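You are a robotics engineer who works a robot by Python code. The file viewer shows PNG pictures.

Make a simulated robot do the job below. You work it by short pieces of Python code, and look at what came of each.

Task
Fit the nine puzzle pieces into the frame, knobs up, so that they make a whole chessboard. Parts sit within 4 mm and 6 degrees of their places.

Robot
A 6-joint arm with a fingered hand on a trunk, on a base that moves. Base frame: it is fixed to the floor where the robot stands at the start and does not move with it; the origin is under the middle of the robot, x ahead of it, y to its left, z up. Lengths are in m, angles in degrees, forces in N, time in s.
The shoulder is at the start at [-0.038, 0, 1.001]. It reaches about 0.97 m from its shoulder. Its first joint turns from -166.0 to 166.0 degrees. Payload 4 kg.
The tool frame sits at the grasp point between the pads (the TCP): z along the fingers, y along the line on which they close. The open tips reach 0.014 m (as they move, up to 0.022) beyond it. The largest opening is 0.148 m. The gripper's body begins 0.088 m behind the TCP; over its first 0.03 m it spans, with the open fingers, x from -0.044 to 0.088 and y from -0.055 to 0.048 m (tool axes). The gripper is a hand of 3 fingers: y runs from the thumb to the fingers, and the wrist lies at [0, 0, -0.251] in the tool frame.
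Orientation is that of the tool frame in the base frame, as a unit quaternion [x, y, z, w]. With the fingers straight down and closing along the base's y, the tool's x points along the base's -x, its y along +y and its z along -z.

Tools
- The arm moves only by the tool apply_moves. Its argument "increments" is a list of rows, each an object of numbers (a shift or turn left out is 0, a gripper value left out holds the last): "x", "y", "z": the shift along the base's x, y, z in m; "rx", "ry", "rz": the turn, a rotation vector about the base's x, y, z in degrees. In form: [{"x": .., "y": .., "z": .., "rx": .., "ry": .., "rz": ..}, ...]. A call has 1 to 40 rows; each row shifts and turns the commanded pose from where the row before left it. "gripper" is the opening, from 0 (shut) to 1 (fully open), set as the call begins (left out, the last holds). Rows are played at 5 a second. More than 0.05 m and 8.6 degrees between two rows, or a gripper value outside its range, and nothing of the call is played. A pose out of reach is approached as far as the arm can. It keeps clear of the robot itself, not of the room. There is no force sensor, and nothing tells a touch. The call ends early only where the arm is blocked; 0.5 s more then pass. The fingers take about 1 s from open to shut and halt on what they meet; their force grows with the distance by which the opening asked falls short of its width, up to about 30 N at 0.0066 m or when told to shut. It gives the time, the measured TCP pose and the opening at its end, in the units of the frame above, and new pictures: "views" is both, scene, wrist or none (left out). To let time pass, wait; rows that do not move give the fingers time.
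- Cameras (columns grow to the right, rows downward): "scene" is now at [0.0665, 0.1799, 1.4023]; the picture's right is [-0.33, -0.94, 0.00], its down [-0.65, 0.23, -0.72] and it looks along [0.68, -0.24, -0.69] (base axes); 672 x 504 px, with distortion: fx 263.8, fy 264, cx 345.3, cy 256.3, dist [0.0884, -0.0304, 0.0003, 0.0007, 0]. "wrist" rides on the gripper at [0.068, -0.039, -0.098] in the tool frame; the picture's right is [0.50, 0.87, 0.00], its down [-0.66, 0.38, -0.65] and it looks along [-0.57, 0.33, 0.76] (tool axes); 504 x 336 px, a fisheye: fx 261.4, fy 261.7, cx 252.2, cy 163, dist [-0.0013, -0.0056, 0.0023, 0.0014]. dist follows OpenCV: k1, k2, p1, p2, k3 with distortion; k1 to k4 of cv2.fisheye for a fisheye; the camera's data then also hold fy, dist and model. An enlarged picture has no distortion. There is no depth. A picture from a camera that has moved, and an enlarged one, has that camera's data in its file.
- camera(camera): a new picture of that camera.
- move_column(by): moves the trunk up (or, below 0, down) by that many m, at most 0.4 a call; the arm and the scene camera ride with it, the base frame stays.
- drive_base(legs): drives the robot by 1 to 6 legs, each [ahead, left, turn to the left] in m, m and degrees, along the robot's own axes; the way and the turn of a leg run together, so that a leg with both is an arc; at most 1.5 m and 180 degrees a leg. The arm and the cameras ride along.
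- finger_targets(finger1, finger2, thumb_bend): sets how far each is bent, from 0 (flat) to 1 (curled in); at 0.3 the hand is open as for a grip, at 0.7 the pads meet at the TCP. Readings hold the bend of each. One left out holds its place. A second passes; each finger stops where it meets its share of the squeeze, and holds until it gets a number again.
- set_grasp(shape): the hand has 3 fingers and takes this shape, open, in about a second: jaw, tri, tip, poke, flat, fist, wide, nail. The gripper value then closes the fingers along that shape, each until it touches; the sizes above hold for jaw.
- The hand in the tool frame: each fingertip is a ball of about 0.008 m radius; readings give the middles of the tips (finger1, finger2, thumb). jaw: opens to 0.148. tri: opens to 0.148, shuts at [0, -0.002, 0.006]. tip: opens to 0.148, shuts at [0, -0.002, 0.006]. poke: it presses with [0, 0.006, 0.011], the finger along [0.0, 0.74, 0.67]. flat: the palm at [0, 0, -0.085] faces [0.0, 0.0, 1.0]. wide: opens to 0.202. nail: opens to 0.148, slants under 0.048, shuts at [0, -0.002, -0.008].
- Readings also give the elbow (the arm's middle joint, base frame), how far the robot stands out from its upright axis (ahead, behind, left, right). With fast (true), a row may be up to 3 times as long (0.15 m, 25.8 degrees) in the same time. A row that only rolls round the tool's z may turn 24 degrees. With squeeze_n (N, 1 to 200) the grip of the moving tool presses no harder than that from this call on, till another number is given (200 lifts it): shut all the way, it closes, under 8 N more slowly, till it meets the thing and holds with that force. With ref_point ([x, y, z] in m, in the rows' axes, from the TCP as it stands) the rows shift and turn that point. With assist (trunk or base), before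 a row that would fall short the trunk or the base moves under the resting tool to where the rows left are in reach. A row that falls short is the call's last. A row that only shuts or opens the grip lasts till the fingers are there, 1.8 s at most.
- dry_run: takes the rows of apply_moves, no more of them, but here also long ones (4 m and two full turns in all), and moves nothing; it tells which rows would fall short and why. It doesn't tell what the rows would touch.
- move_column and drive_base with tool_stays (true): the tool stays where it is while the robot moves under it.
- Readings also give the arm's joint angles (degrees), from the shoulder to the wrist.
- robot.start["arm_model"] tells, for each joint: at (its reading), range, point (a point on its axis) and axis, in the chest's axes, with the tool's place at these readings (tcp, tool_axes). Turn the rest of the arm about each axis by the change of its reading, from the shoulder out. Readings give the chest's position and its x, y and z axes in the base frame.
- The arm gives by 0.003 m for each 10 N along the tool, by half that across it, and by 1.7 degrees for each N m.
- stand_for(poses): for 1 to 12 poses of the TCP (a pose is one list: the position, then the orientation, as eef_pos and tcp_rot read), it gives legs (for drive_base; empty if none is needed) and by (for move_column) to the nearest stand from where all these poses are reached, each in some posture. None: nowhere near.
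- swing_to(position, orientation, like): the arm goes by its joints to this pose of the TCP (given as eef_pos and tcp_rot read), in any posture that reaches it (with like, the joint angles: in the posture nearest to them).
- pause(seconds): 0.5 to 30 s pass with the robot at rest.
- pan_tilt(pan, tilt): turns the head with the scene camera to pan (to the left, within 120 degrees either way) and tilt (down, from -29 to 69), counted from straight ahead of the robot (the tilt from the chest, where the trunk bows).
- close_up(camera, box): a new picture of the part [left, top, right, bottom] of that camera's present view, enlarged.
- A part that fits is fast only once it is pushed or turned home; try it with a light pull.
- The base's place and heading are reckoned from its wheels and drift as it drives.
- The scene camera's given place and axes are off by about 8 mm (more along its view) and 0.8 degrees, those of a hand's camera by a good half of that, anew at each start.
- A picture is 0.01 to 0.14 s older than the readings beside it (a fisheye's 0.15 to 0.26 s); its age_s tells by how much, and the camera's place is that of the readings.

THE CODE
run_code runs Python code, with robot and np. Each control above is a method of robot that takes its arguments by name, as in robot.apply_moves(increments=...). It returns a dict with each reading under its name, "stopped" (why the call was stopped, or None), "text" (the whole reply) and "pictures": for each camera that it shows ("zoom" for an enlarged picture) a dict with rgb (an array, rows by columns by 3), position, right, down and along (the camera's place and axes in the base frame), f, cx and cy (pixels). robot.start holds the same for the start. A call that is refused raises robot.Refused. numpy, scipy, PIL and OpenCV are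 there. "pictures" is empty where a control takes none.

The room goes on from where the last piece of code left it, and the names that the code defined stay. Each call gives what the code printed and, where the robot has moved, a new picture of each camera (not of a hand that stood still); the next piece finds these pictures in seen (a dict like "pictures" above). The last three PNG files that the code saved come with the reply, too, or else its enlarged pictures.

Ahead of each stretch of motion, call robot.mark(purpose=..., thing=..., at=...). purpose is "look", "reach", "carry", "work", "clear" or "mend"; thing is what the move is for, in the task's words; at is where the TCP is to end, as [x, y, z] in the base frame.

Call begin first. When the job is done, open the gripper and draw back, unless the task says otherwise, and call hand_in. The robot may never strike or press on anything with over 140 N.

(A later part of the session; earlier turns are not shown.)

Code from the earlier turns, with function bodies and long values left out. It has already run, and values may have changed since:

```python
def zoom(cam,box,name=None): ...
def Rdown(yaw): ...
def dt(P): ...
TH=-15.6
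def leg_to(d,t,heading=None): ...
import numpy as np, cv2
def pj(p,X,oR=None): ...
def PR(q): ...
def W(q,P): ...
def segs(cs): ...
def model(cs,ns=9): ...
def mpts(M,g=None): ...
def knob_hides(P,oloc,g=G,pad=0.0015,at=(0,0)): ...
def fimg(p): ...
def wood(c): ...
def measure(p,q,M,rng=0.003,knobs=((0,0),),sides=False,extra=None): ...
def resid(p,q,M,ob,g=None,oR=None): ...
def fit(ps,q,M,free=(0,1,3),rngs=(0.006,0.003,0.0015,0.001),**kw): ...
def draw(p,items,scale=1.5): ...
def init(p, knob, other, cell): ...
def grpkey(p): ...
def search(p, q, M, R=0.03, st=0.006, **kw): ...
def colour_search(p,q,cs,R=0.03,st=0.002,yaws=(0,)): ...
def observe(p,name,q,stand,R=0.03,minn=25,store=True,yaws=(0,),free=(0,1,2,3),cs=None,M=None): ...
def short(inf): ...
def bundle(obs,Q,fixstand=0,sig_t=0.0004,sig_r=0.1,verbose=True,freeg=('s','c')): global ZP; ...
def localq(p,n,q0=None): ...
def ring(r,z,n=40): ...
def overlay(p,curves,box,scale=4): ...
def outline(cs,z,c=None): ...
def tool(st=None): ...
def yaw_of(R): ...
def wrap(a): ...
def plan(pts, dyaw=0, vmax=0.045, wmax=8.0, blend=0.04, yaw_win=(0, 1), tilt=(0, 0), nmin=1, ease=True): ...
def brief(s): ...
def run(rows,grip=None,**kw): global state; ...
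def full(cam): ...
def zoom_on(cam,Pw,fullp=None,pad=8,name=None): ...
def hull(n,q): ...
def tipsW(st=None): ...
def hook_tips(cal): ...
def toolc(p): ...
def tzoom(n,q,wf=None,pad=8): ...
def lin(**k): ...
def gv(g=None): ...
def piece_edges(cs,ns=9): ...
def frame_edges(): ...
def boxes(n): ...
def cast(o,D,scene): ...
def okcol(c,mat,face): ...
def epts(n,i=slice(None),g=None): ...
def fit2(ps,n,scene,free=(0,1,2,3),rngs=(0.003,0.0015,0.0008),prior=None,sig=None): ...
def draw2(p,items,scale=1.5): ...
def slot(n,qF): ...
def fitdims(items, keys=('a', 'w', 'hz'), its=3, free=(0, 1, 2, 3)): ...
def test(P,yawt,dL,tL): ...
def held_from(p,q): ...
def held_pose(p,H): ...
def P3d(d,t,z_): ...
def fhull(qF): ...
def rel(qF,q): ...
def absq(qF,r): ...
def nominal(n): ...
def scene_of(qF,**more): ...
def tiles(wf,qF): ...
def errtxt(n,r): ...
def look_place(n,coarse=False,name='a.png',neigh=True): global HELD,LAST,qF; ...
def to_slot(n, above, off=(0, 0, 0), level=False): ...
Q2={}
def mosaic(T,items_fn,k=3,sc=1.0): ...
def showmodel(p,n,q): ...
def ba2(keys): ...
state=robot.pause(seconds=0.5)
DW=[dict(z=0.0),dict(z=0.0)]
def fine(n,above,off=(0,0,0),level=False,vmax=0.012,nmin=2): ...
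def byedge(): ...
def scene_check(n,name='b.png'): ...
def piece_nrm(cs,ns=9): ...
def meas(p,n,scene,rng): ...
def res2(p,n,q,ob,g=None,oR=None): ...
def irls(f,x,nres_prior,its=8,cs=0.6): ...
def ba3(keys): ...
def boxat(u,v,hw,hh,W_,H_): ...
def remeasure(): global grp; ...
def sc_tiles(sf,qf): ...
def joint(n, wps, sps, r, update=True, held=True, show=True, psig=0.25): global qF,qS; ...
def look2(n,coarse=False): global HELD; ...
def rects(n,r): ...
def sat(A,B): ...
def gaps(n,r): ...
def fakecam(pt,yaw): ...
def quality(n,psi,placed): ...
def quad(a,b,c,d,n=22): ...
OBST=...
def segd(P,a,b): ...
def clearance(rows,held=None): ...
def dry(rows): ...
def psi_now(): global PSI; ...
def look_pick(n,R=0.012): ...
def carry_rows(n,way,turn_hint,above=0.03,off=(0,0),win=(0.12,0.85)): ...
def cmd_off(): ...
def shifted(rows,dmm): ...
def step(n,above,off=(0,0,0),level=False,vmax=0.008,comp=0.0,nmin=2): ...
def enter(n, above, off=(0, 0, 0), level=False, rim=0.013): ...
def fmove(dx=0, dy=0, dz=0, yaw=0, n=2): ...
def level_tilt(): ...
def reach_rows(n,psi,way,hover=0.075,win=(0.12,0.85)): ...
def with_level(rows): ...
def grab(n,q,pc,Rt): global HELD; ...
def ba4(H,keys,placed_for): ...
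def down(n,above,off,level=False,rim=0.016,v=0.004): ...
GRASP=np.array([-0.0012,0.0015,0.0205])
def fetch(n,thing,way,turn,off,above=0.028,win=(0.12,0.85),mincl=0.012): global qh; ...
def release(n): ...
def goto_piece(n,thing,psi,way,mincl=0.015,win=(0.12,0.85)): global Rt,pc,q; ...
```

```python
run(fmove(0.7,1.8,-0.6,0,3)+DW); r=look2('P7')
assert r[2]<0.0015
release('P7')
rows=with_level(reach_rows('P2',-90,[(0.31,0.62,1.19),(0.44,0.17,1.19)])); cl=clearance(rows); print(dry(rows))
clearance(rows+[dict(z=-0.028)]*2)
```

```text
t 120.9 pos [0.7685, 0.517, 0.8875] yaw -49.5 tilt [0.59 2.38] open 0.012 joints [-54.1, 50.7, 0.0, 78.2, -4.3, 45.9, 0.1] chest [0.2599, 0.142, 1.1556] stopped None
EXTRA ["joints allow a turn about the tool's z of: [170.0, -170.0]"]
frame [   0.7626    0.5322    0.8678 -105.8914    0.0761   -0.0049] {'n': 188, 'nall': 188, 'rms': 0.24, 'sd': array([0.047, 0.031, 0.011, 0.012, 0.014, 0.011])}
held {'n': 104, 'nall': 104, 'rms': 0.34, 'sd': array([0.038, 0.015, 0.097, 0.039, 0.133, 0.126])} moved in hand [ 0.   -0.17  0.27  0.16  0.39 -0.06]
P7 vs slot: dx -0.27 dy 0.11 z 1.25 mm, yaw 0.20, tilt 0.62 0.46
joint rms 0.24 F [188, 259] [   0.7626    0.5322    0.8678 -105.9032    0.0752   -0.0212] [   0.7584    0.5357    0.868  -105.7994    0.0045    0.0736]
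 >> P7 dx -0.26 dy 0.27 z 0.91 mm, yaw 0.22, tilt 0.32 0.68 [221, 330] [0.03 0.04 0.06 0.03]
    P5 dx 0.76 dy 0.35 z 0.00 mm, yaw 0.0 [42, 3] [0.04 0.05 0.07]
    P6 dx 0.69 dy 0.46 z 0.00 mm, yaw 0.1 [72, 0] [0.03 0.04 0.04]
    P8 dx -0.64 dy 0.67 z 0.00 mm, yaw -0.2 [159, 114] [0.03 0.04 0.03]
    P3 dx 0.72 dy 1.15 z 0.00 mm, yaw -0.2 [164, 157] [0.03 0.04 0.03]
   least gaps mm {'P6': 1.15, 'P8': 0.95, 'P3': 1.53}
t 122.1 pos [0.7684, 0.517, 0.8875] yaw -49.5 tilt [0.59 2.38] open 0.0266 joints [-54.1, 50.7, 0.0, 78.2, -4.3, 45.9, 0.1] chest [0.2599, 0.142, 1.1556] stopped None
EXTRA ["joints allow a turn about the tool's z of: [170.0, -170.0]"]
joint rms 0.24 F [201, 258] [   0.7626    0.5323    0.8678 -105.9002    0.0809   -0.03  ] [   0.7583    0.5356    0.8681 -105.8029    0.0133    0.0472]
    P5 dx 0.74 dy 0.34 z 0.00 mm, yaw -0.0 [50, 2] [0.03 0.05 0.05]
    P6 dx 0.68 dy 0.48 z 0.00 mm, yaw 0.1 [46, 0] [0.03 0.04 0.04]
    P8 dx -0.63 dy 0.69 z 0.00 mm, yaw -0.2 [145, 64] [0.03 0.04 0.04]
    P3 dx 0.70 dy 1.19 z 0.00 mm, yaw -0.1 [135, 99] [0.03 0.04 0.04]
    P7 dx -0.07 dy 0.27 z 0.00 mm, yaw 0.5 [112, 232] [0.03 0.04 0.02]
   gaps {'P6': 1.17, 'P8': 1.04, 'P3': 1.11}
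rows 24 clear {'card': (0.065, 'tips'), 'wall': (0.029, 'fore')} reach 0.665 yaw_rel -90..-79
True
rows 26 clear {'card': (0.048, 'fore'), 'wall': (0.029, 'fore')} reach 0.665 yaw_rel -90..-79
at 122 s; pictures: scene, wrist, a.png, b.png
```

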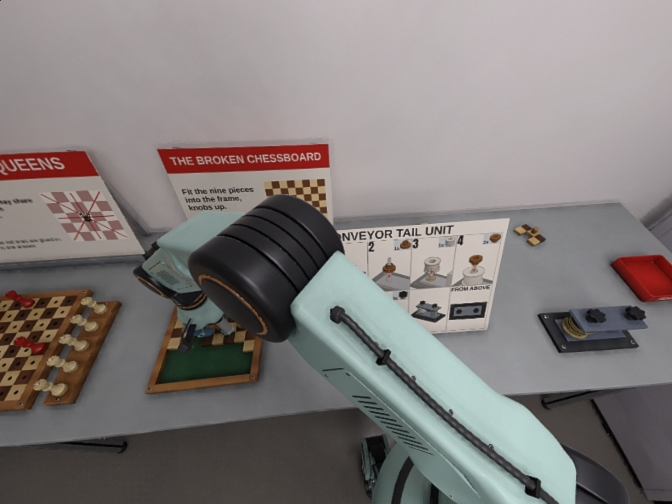

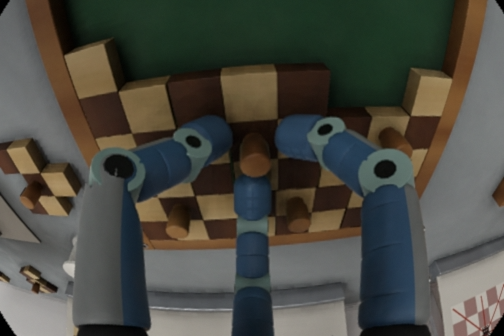

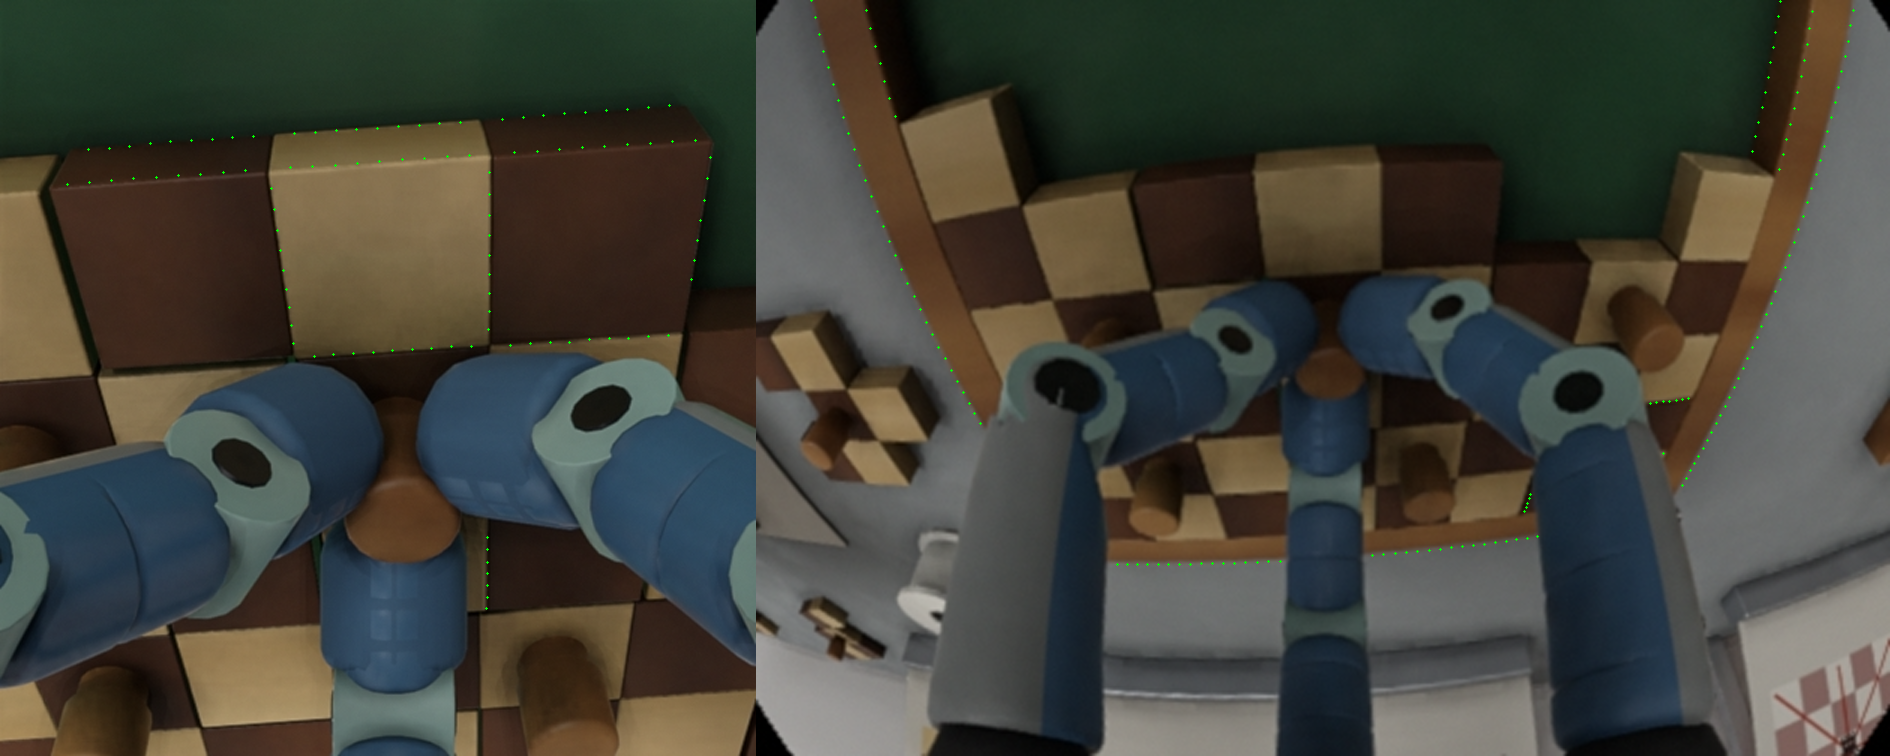

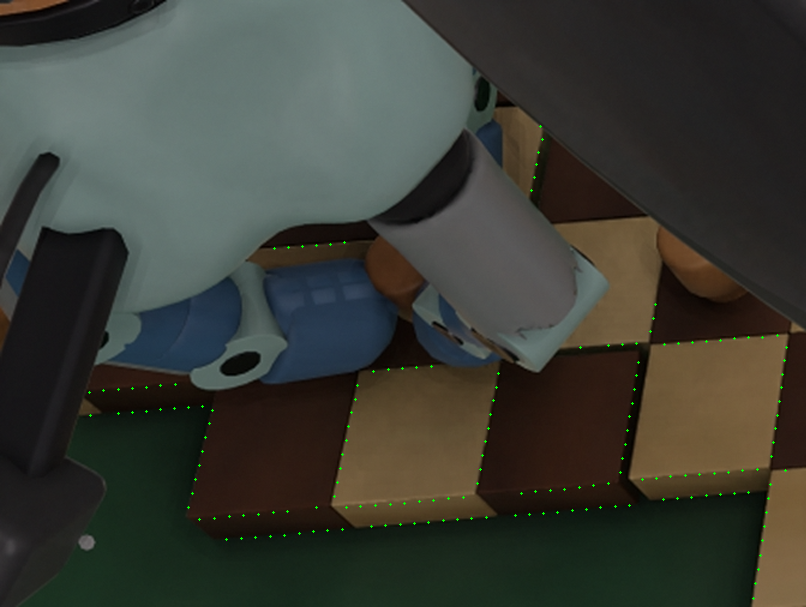

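```python
goto_piece('P2','puzzle piece (seven squares, behind the card)',-90,[(0.31,0.62,1.19),(0.44,0.17,1.19)])
zs=zoom('scene',[380,90,620,290],'c.png'); print(state['elbow'],dt(state['elbow']))
```

```text
rows 24 clear {'card': (0.065, 'tips'), 'wall': (0.029, 'fore')} reach 0.665 yaw_rel -90..-79
t 127.4 pos [0.8805, -0.1484, 0.9356] yaw -105.7 tilt [-0.09 -0.07] open 0.0271 joints [9.5, 51.8, 0.0, 61.9, 1.1, 60.7, -10.4] chest [0.2599, 0.142, 1.1556] stopped None
EXTRA ["joints allow a turn about the tool's z of: [180.0, -160.0]"]
P2 at [  0.881   -0.1468   0.8611 -99.8335   0.       0.    ] was [  0.8825  -0.1481   0.859  -99.7157   0.       0.    ] 0.9 {'n': 141, 'nall': 157, 'rms': 0.31, 'sd': array([0.016, 0.031, 0.064, 0.026])} tool [ 0.8806 -0.1474  0.935 ]
joint rms 0.31 F [0, 416] [   0.7626    0.5323    0.8678 -105.9002    0.        0.    ] [   0.7583    0.5355    0.8683 -105.8029   -0.0284    0.0774]
    P5 dx 0.49 dy 0.33 z 0.00 mm, yaw -0.2 [0, 55] [0.04 0.05 0.07]
    P6 dx 0.77 dy 0.33 z 0.00 mm, yaw 0.1 [0, 78] [0.03 0.03 0.04]
    P8 dx -0.59 dy 0.64 z 0.00 mm, yaw -0.2 [0, 234] [0.02 0.02 0.04]
    P3 dx 0.61 dy 1.08 z 0.00 mm, yaw -0.1 [0, 145] [0.03 0.03 0.04]
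    P7 dx -0.05 dy 0.21 z 0.00 mm, yaw 0.5 [0, 339] [0.02 0.02 0.03]
[0.5948, -0.0074, 1.3238] [0.188 0.153]
at 127 s; pictures: scene, wrist, a.png, b.png, c.png
```

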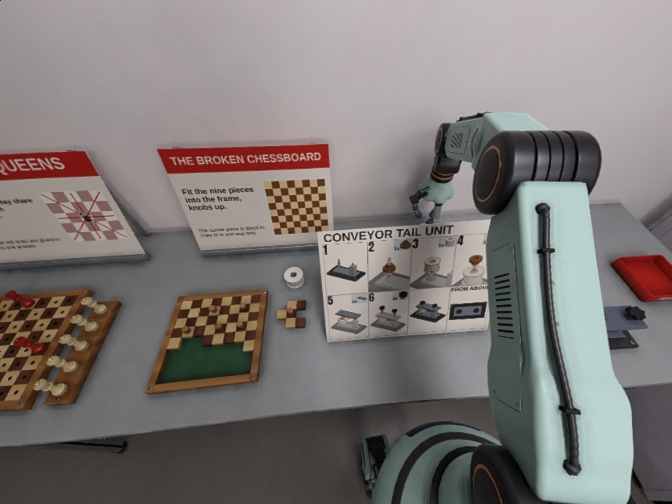

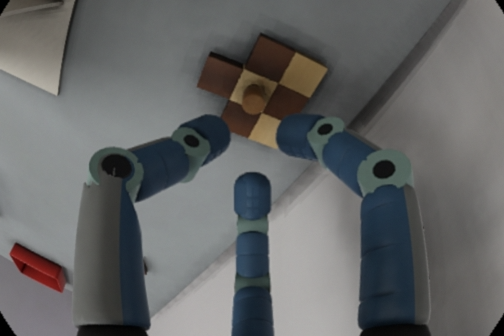

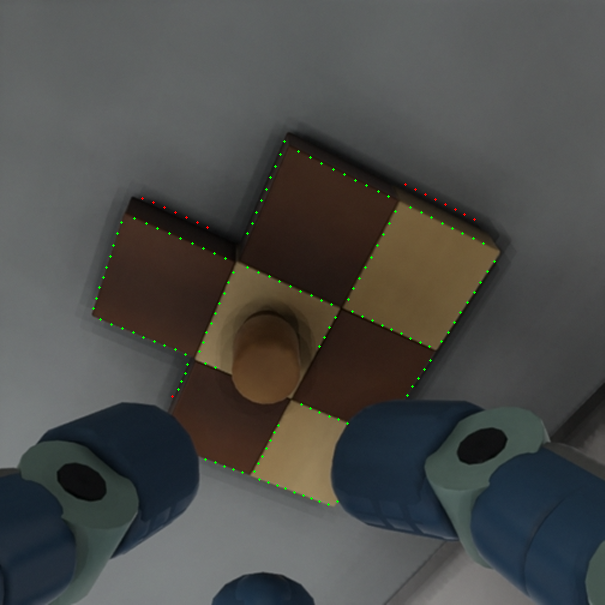

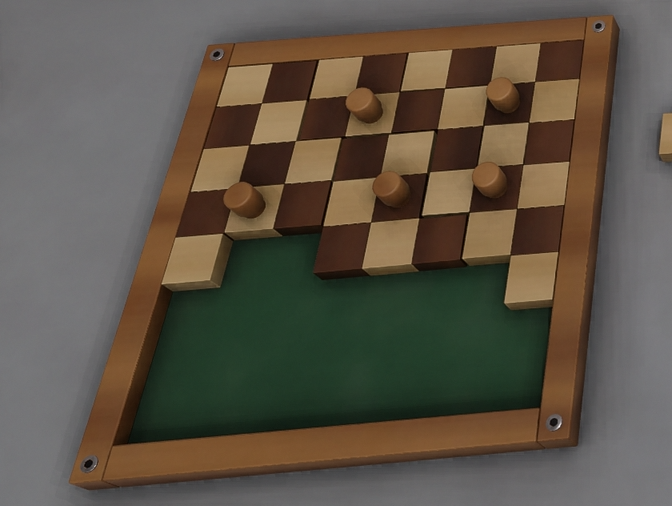

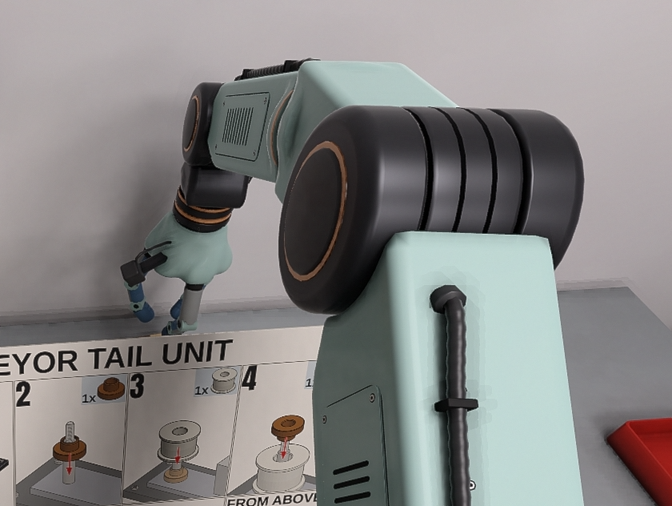

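```python
r=fetch('P2','puzzle piece (seven squares, behind the card)',[(0.45,0.13,1.205),(0.22,0.60,1.205)],174,(-0.002,0.0005),win=(0.15,0.92))
```

```text
down by [-0.0007  0.0021 -0.0535]
t 128.8 pos [0.8803, -0.1458, 0.8838] yaw -105.7 tilt [0. 0.] open 0.0271 joints [9.2, 56.0, 0.0, 62.7, 1.1, 55.8, -10.2] chest [0.2599, 0.1421, 1.1556] stopped None
EXTRA ["joints allow a turn about the tool's z of: [180.0, -160.0]"]
before closing [-0.0024  0.0011  0.0216] 85 0.3
t 130.1 pos [0.8803, -0.1458, 0.8836] yaw -105.8 tilt [ 0.07 -0.09] open 0.01 joints [9.2, 56.0, 0.0, 62.7, 1.1, 55.8, -10.2] chest [0.2599, 0.142, 1.1555] stopped None
EXTRA ["joints allow a turn about the tool's z of: [180.0, -160.0]"]
[[0.0099, 0.006, 0.0046], [-0.01, 0.0073, 0.0067], [-0.0003, -0.0118, 0.0059]]
held [  0.8811  -0.1471   0.8622 -95.246    0.3059   0.18  ] {'n': 81, 'nall': 84, 'rms': 0.25, 'sd': array([0.018, 0.032, 0.044, 0.035, 0.05 , 0.063])} in tool [-0.0015  0.0005  0.0206]
turn 169.34578908120767 psi at end 79.16721023198527
rows 30 clear {'card': (0.046, 'piece'), 'wall': (0.03, 'fore')} reach 0.663 yaw_rel -81..22
t 136.6 pos [0.6822, 0.4892, 0.9147] yaw 63.8 tilt [ 0.06 -0.1 ] open 0.0101 joints [-58.4, 39.1, 0.0, 97.8, -7.6, 40.5, -105.7] chest [0.2599, 0.142, 1.1556] stopped None
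EXTRA ["joints allow a turn about the tool's z of: [270.0, -60.0]"]
[ 1.9 -1.5  1.6]
frame [   0.7613    0.5365    0.8673 -105.7748   -0.0185    0.0023] {'n': 295, 'nall': 295, 'rms': 0.21, 'sd': array([0.021, 0.017, 0.012, 0.008, 0.006, 0.013])}
held {'n': 74, 'nall': 75, 'rms': 0.34, 'sd': array([0.036, 0.04 , 0.072, 0.038, 0.065, 0.079])} moved in hand [ 0.45  0.4  -0.03  0.63 -0.64  0.07]
P2 vs slot: dx 0.30 dy 2.56 z 26.30 mm, yaw 0.64, tilt 0.97 -0.44
joint rms 0.24 F [331, 278] [   0.7612    0.5366    0.8673 -105.7836   -0.022    -0.0339] [   0.7583    0.5355    0.8682 -105.7557    0.0994    0.0815]
 >> P2 dx 0.44 dy 2.80 z 26.60 mm, yaw 0.64, tilt 0.94 -0.58 [176, 224] [0.02 0.03 0.04 0.02]
    P5 dx 0.61 dy 0.46 z 0.00 mm, yaw -0.1 [61, 1] [0.04 0.05 0.07]
    P6 dx 0.67 dy 0.56 z 0.00 mm, yaw 0.1 [69, 0] [0.04 0.05 0.06]
    P8 dx -0.71 dy 0.61 z 0.00 mm, yaw -0.1 [27, 65] [0.05 0.08 0.1 ]
    P3 dx 0.63 dy 1.27 z 0.00 mm, yaw -0.2 [88, 15] [0.03 0.03 0.03]
    P7 dx -0.19 dy 0.39 z 0.00 mm, yaw 0.4 [69, 2] [0.03 0.03 0.06]
   least gaps mm {'F': 0.03, 'P3': -1.35, 'P7': 1.02}
at 137 s; pictures: scene, wrist, c.png, a.png, b.png
```

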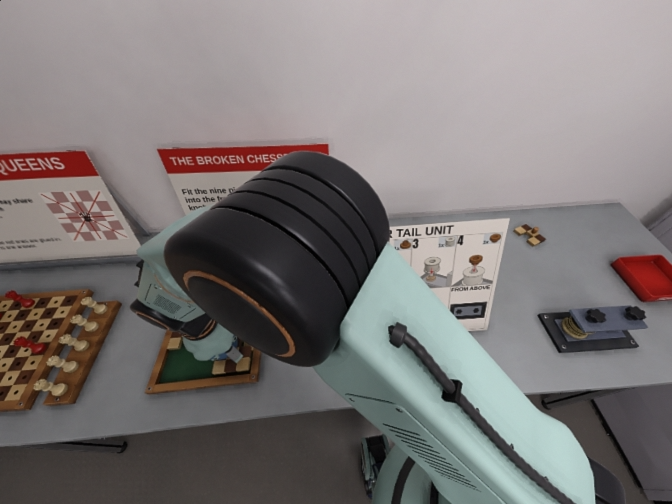

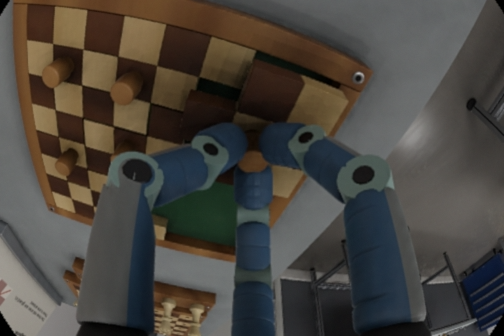

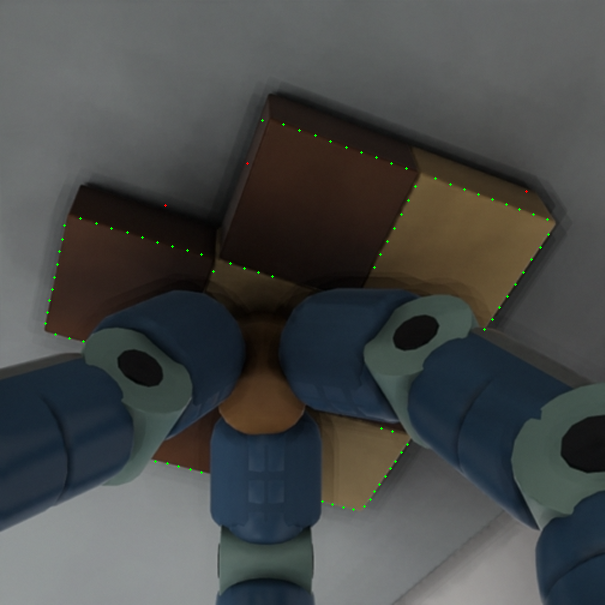

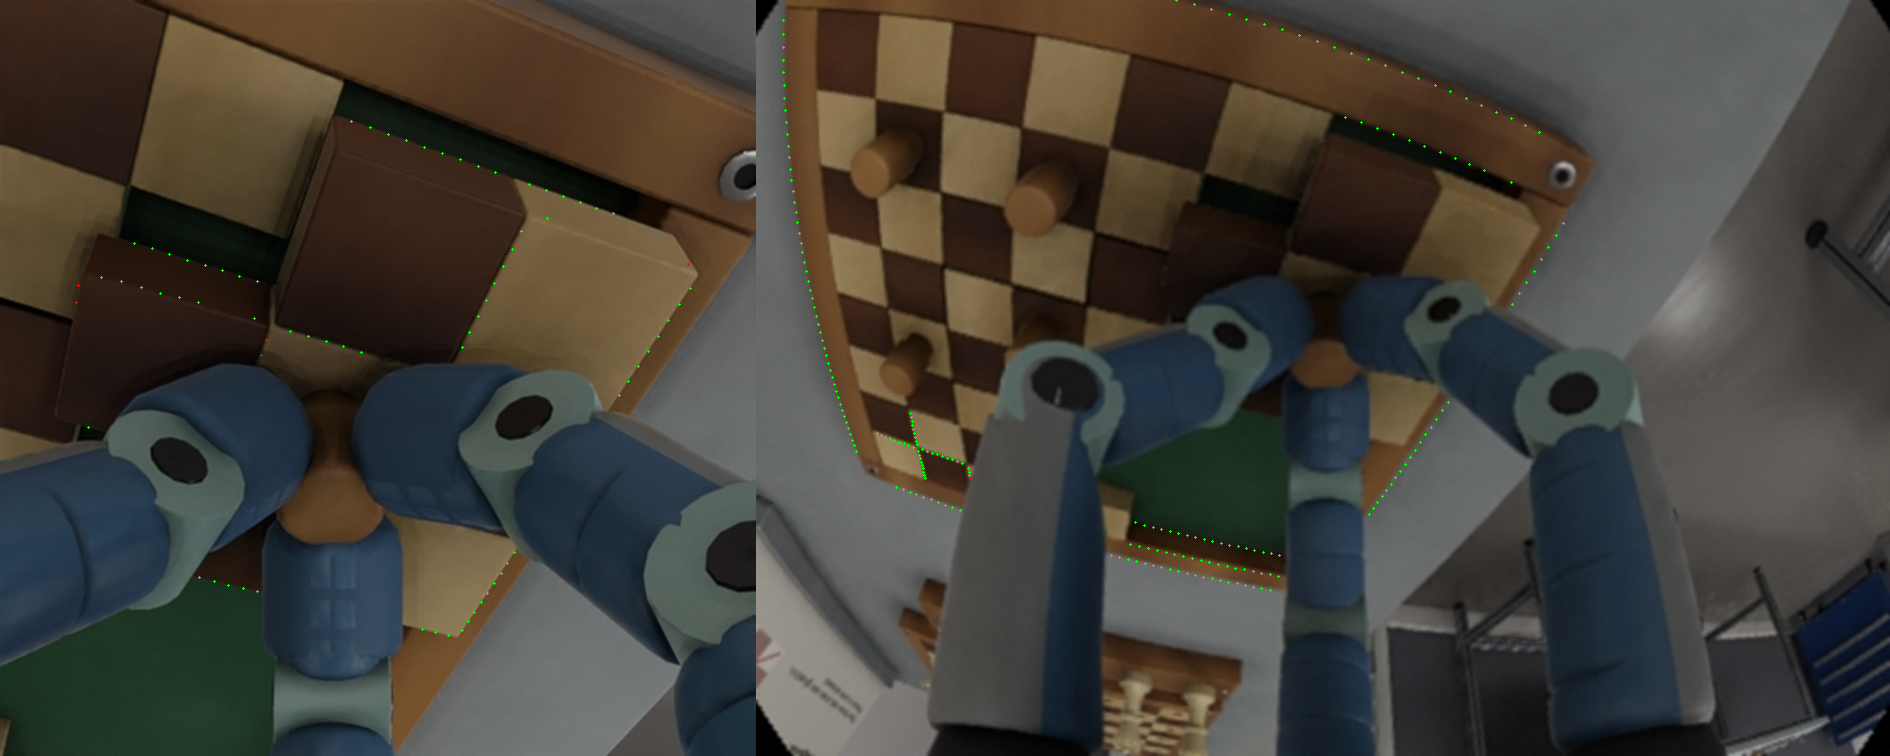

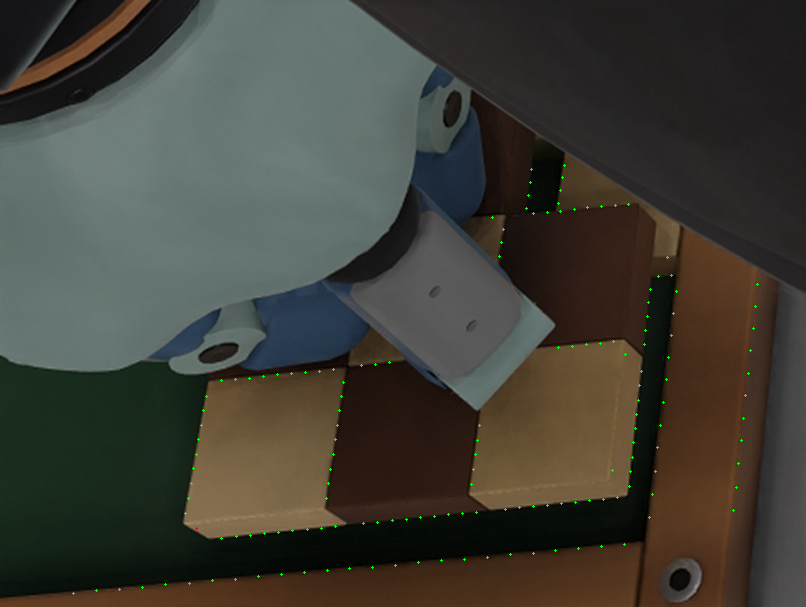

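```python
r=step('P2',0.0148,off=(-0.0013,0.0004,0.0),level=True,vmax=0.005)
```

```text
shift mm [ -1.59   2.04 -11.83] turn -0.64 [0.81 0.74]
t 137.9 pos [0.682, 0.4908, 0.9047] yaw 63.2 tilt [-0.56  0.47] open 0.0101 joints [-58.1, 40.4, 0.0, 97.6, -6.5, 39.4, -106.4] chest [0.2599, 0.142, 1.1556] stopped None
EXTRA ["joints allow a turn about the tool's z of: [280.0, -60.0]"]
frame [   0.7608    0.5361    0.8681 -105.7453    0.007     0.0519] {'n': 302, 'nall': 302, 'rms': 0.26, 'sd': array([0.022, 0.016, 0.012, 0.009, 0.006, 0.013])}
held {'n': 94, 'nall': 98, 'rms': 0.34, 'sd': array([0.036, 0.041, 0.07 , 0.038, 0.063, 0.074])} moved in hand [ 0.08  0.23 -0.32  0.29 -0.11 -0.32]
P2 vs slot: dx -1.30 dy 1.15 z 15.15 mm, yaw 0.42, tilt 0.36 0.19
joint rms 0.22 F [339, 278] [   0.7608    0.5361    0.868  -105.7603    0.0157    0.019 ] [   0.7581    0.5354    0.8686 -105.841    -0.0223    0.0067]
 >> P2 dx -1.24 dy 1.36 z 15.42 mm, yaw 0.49, tilt 0.24 -0.04 [207, 282] [0.02 0.02 0.03 0.02]
    P5 dx 0.54 dy 0.52 z 0.00 mm, yaw -0.2 [60, 0] [0.04 0.05 0.07]
    P6 dx 0.61 dy 0.60 z 0.00 mm, yaw 0.1 [64, 0] [0.04 0.05 0.06]
    P8 dx -0.75 dy 0.51 z 0.00 mm, yaw -0.1 [26, 76] [0.05 0.08 0.09]
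    P3 dx 0.61 dy 1.27 z 0.00 mm, yaw -0.2 [91, 15] [0.03 0.03 0.03]
    P7 dx -0.26 dy 0.43 z 0.00 mm, yaw 0.3 [56, 2] [0.03 0.04 0.06]
   least gaps mm {'F': 1.93, 'P3': 0.39, 'P7': 0.38}
   cmd-meas before [ 1.9 -1.5  1.6] after [ 0.1 -0.5 -0. ] target [-1.3  0.4  0. ] 14.8
at 138 s; pictures: scene, wrist, a.png, b.png
```

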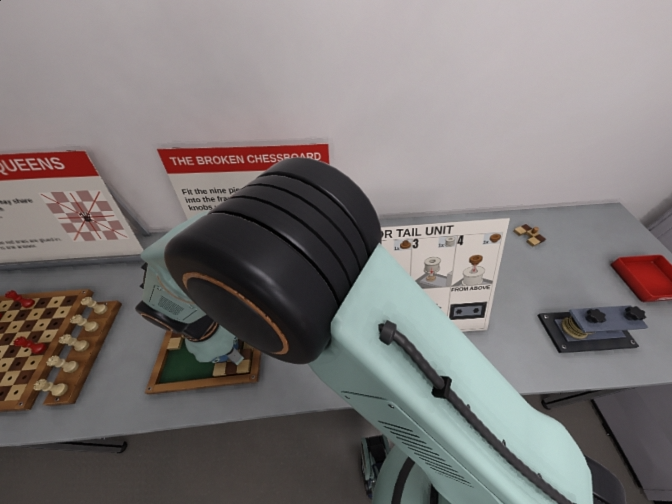

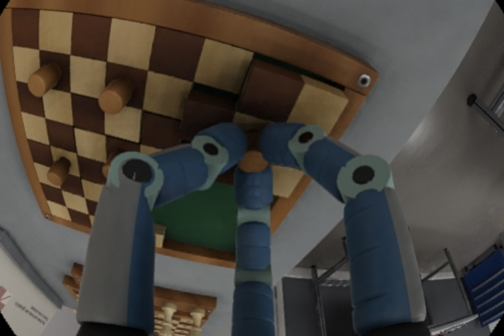

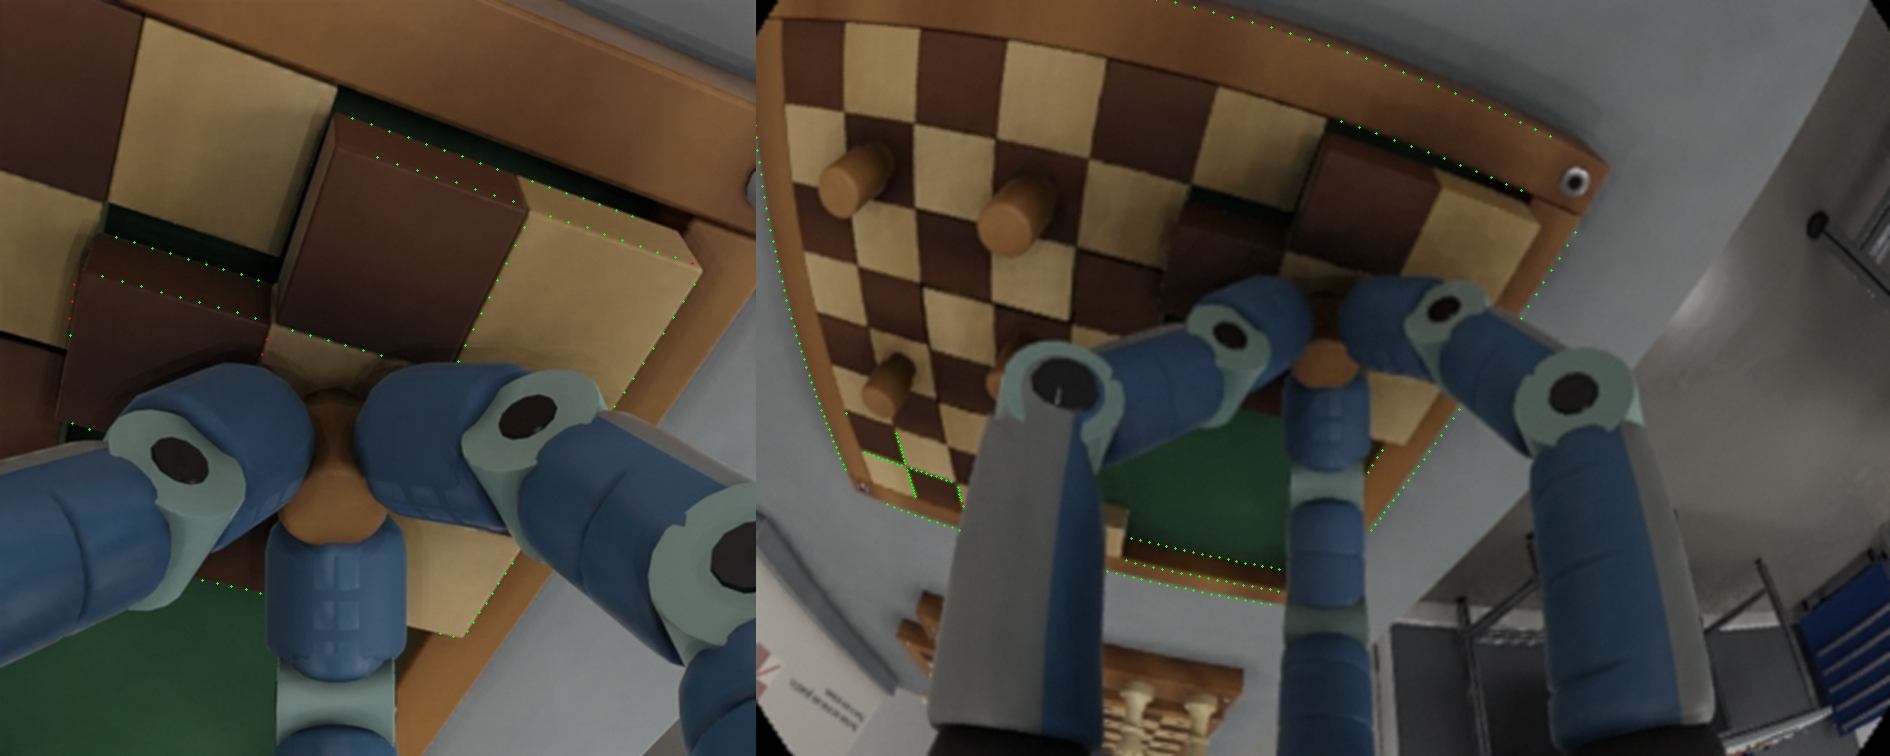

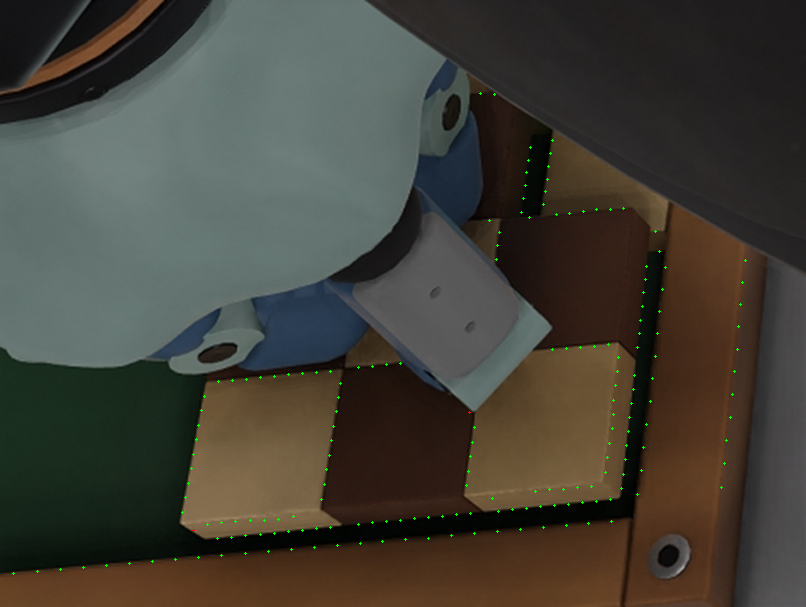

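```python
run(fmove(0,-1.2,-2.0,-0.5,1)+[dict(z=-0.0031)]*4+DW); r=look2('P2')
```

```text
t 139.4 pos [0.6803, 0.4913, 0.8903] yaw 62.8 tilt [-0.44  0.94] open 0.0101 joints [-57.9, 41.5, 0.0, 98.2, -6.4, 37.1, -105.9] chest [0.2599, 0.142, 1.1556] stopped None
EXTRA ["joints allow a turn about the tool's z of: [270.0, -60.0]"]
frame [   0.7601    0.5377    0.8677 -105.8644   -0.0885    0.0545] {'n': 316, 'nall': 316, 'rms': 0.28, 'sd': array([0.024, 0.024, 0.014, 0.01 , 0.007, 0.012])}
held {'n': 52, 'nall': 52, 'rms': 0.26, 'sd': array([0.051, 0.086, 0.122, 0.112, 0.104, 0.193])} moved in hand [-0.22 -0.22  0.24 -0.36 -0.55  0.06]
P2 vs slot: dx -0.59 dy 0.14 z 1.67 mm, yaw -0.36, tilt 0.84 0.37
joint rms 0.21 F [347, 219] [   0.7601    0.5377    0.8677 -105.8602   -0.0848    0.0715] [   0.7581    0.5354    0.8686 -105.8868   -0.0674    0.0101]
 >> P2 dx -0.60 dy 0.01 z 1.71 mm, yaw -0.10, tilt 0.50 0.30 [126, 189] [0.04 0.03 0.06 0.05]
    P5 dx 0.60 dy 0.42 z 0.00 mm, yaw -0.2 [59, 2] [0.04 0.05 0.07]
    P6 dx 0.65 dy 0.52 z 0.00 mm, yaw 0.1 [58, 0] [0.04 0.06 0.06]
    P8 dx -0.74 dy 0.49 z 0.00 mm, yaw -0.1 [13, 72] [0.06 0.08 0.09]
    P3 dx 0.69 dy 1.15 z 0.00 mm, yaw -0.1 [84, 9] [0.03 0.04 0.03]
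    P7 dx -0.24 dy 0.36 z 0.00 mm, yaw 0.3 [40, 6] [0.04 0.05 0.07]
   least gaps mm {'F': 1.08, 'P3': 1.61, 'P7': 1.49}
at 139 s; pictures: scene, wrist, a.png, b.png
```

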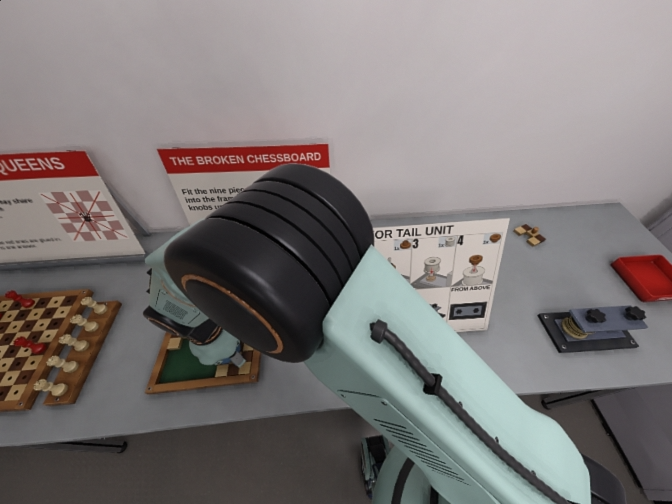

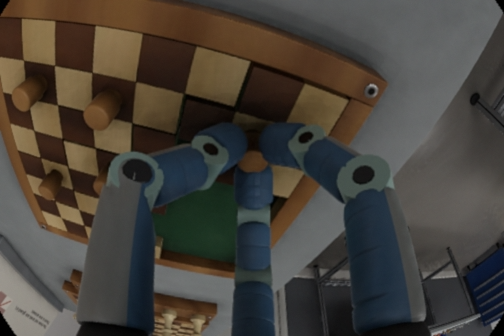

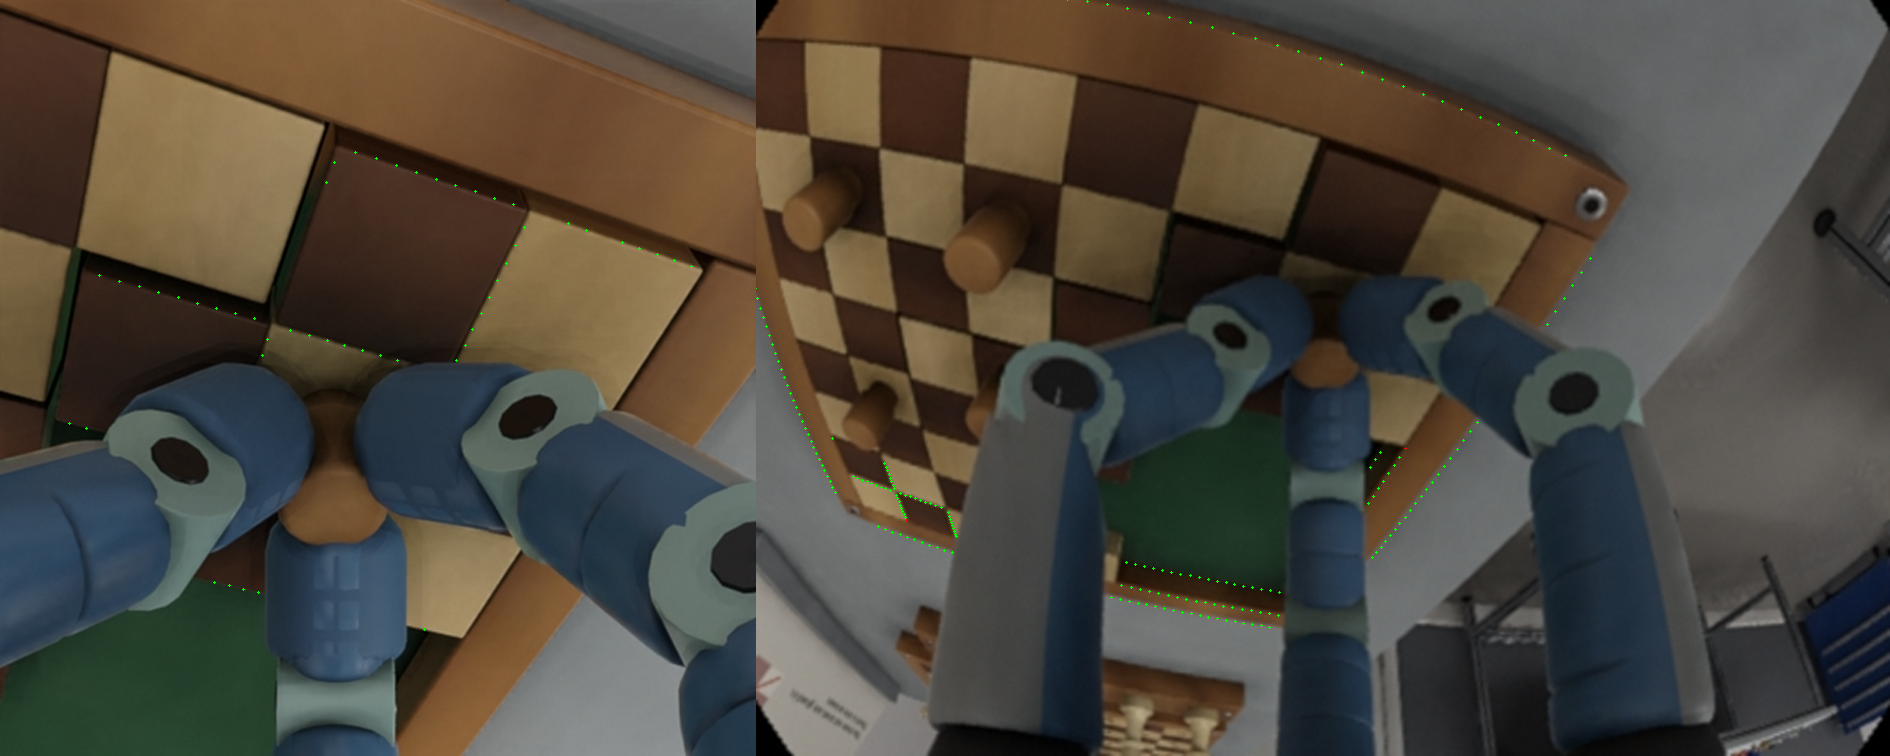

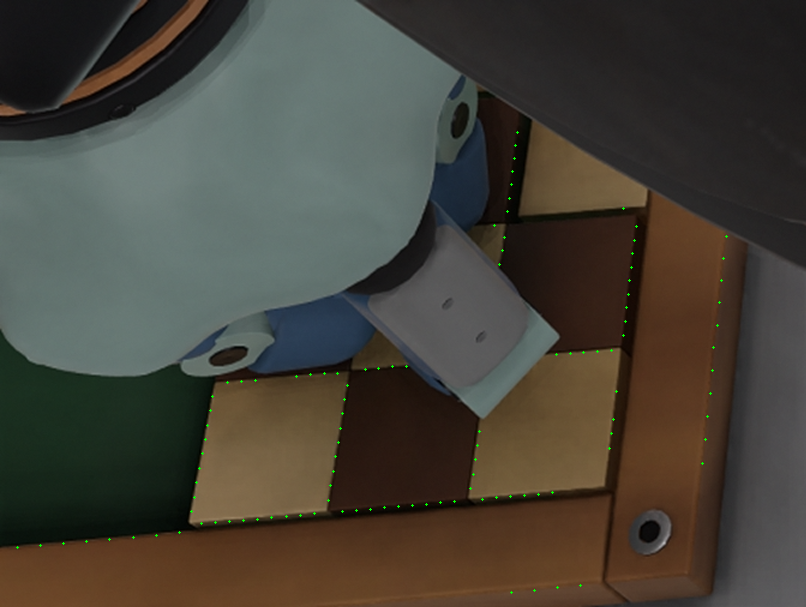

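```python
run(fmove(1.5,-0.3,-1.3,0,3)+DW); r=look2('P2')
assert r[2]<0.0015
release('P2')
p0,_=tool(); mid=P3d(0.41,0.0,1.19)
rows=with_level(plan([p0,p0+[0,0,0.10],P3d(0.22,0.58,1.19),P3d(0.37,0.25,1.19),mid],dyaw=-70-psi_now(),yaw_win=(0.12,1),blend=0.07,vmax=0.049))
cl=clearance(rows); assert dry(rows) and cl>0.02
robot.mark(purpose='reach',thing='puzzle piece (U shape)',at=[float(x) for x in Q2['P4'][:3]+[0,0,0.02]])
run(rows)
lg=leg_to(-0.13,0.045); lg[2]=0.0; print(lg)
state=robot.drive_base(legs=[lg]); brief(state); print(state['robot x, y, heading'],dt(state['robot x, y, heading']))
p0,_=tool(); hv=Q2['P4'][:3].copy(); hv[2]=0.862+0.075; hv[:2]-=Rdown(-97+TH).apply(GRASP)[:2]
rows=plan([p0,hv+[0,0,0.1],hv],dyaw=-97-psi_now(),yaw_win=(0,0.8),blend=0.07,vmax=0.049); cl=clearance(rows); assert dry(rows) and cl>0.02
run(rows+DW); q,pc,Rt=look_pick('P4',R=0.016)
```

```text
t 140.7 pos [0.6809, 0.4898, 0.8899] yaw 62.8 tilt [-0.44  0.94] open 0.0107 joints [-57.9, 41.5, 0.0, 98.5, -6.4, 36.8, -105.9] chest [0.26, 0.142, 1.1556] stopped None
EXTRA ["joints allow a turn about the tool's z of: [270.0, -60.0]"]
frame [   0.761     0.537     0.8667 -105.8199   -0.0992    0.0933] {'n': 319, 'nall': 319, 'rms': 0.29, 'sd': array([0.024, 0.024, 0.014, 0.011, 0.007, 0.012])}
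held {'n': 36, 'nall': 36, 'rms': 0.28, 'sd': array([0.053, 0.123, 0.167, 0.158, 0.102, 0.228])} moved in hand [-0.22 -0.1   0.27  0.12  0.08  0.14]
P2 vs slot: dx 0.83 dy 0.14 z 1.26 mm, yaw 0.02, tilt 0.42 0.19
joint rms 0.22 F [352, 219] [   0.7611    0.5369    0.8667 -105.8015   -0.1032    0.1259] [   0.7583    0.5355    0.8684 -105.8925   -0.0404    0.0323]
 >> P2 dx 0.53 dy -0.05 z 0.90 mm, yaw -0.05, tilt 0.41 0.28 [103, 133] [0.05 0.03 0.06 0.05]
    P5 dx 0.63 dy 0.38 z 0.00 mm, yaw -0.2 [58, 0] [0.04 0.05 0.07]
    P6 dx 0.68 dy 0.51 z 0.00 mm, yaw 0.1 [73, 0] [0.04 0.05 0.05]
    P8 dx -0.76 dy 0.55 z 0.00 mm, yaw -0.0 [12, 73] [0.06 0.08 0.09]
    P3 dx 0.72 dy 1.11 z 0.00 mm, yaw -0.2 [79, 12] [0.03 0.04 0.03]
    P7 dx -0.17 dy 0.32 z 0.00 mm, yaw 0.4 [40, 9] [0.04 0.05 0.07]
   least gaps mm {'F': 0.55, 'P3': 0.99, 'P7': 1.59}
t 141.7 pos [0.6809, 0.4898, 0.8901] yaw 62.8 tilt [-0.44  0.94] open 0.028 joints [-57.9, 41.5, 0.0, 98.5, -6.4, 36.8, -105.9] chest [0.2599, 0.142, 1.1556] stopped None
EXTRA ["joints allow a turn about the tool's z of: [270.0, -60.0]"]
joint rms 0.22 F [306, 196] [   0.7611    0.5369    0.8666 -105.8057   -0.1101    0.1169] [   0.7583    0.5356    0.8683 -105.8716   -0.0031    0.0174]
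    P5 dx 0.65 dy 0.41 z 0.00 mm, yaw -0.2 [58, 0] [0.04 0.05 0.07]
    P6 dx 0.70 dy 0.53 z 0.00 mm, yaw 0.1 [71, 0] [0.05 0.05 0.05]
    P8 dx -0.80 dy 0.56 z 0.00 mm, yaw -0.1 [27, 72] [0.07 0.09 0.12]
    P3 dx 0.73 dy 1.16 z 0.00 mm, yaw -0.2 [68, 5] [0.03 0.04 0.03]
    P7 dx -0.12 dy 0.26 z 0.00 mm, yaw 0.5 [37, 9] [0.04 0.09 0.06]
    P2 dx 0.59 dy 0.05 z 0.00 mm, yaw 0.1 [65, 50] [0.04 0.04 0.05]
   gaps {'F': 0.32, 'P3': 0.92, 'P7': 1.6}
rows 24 clear {'card': (0.045, 'tips')} reach 0.659 yaw_rel -50..21
t 147.0 pos [0.7682, -0.2188, 1.1892] yaw -85.7 tilt [-0.09  0.24] open 0.0286 joints [21.3, 29.9, 0.0, 60.6, 2.3, 84.5, -41.8] chest [0.26, 0.1419, 1.1556] stopped None
EXTRA ["joints allow a turn about the tool's z of: [210.0, -130.0]"]
[-0.0007479377908725136, -0.1606294988249051, 0.0]
t 149.3 pos [0.7221, -0.3708, 1.1904] yaw -85.5 tilt [-0.01  0.16] open 0.0286 joints [21.2, 29.7, 0.0, 60.7, 2.2, 84.4, -41.8] chest [0.2161, -0.0137, 1.1561] stopped None
[0.2601, -0.0243, -16.2] [-0.13   0.047]
rows 8 clear {'wall': (0.065, 'fore')} reach 0.692 yaw_rel -70..-50
t 151.6 pos [0.751, -0.4844, 0.9363] yaw -112.7 tilt [0.03 0.16] open 0.0286 joints [26.7, 58.8, 0.0, 48.5, 2.8, 67.7, -21.1] chest [0.2161, -0.0135, 1.1561] stopped None
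EXTRA ["joints allow a turn about the tool's z of: [190.0, -150.0]"]
P4 at [  0.7473  -0.4872   0.8623 276.5048   0.       0.    ] was [  0.7508  -0.4862   0.8593 276.869    0.       0.    ] 1.0 {'n': 139, 'nall': 145, 'rms': 0.36, 'sd': array([0.014, 0.028, 0.061, 0.026])} tool [ 0.7506 -0.4843  0.9366]
at 152 s; pictures: scene, wrist, b.png, a.png
```

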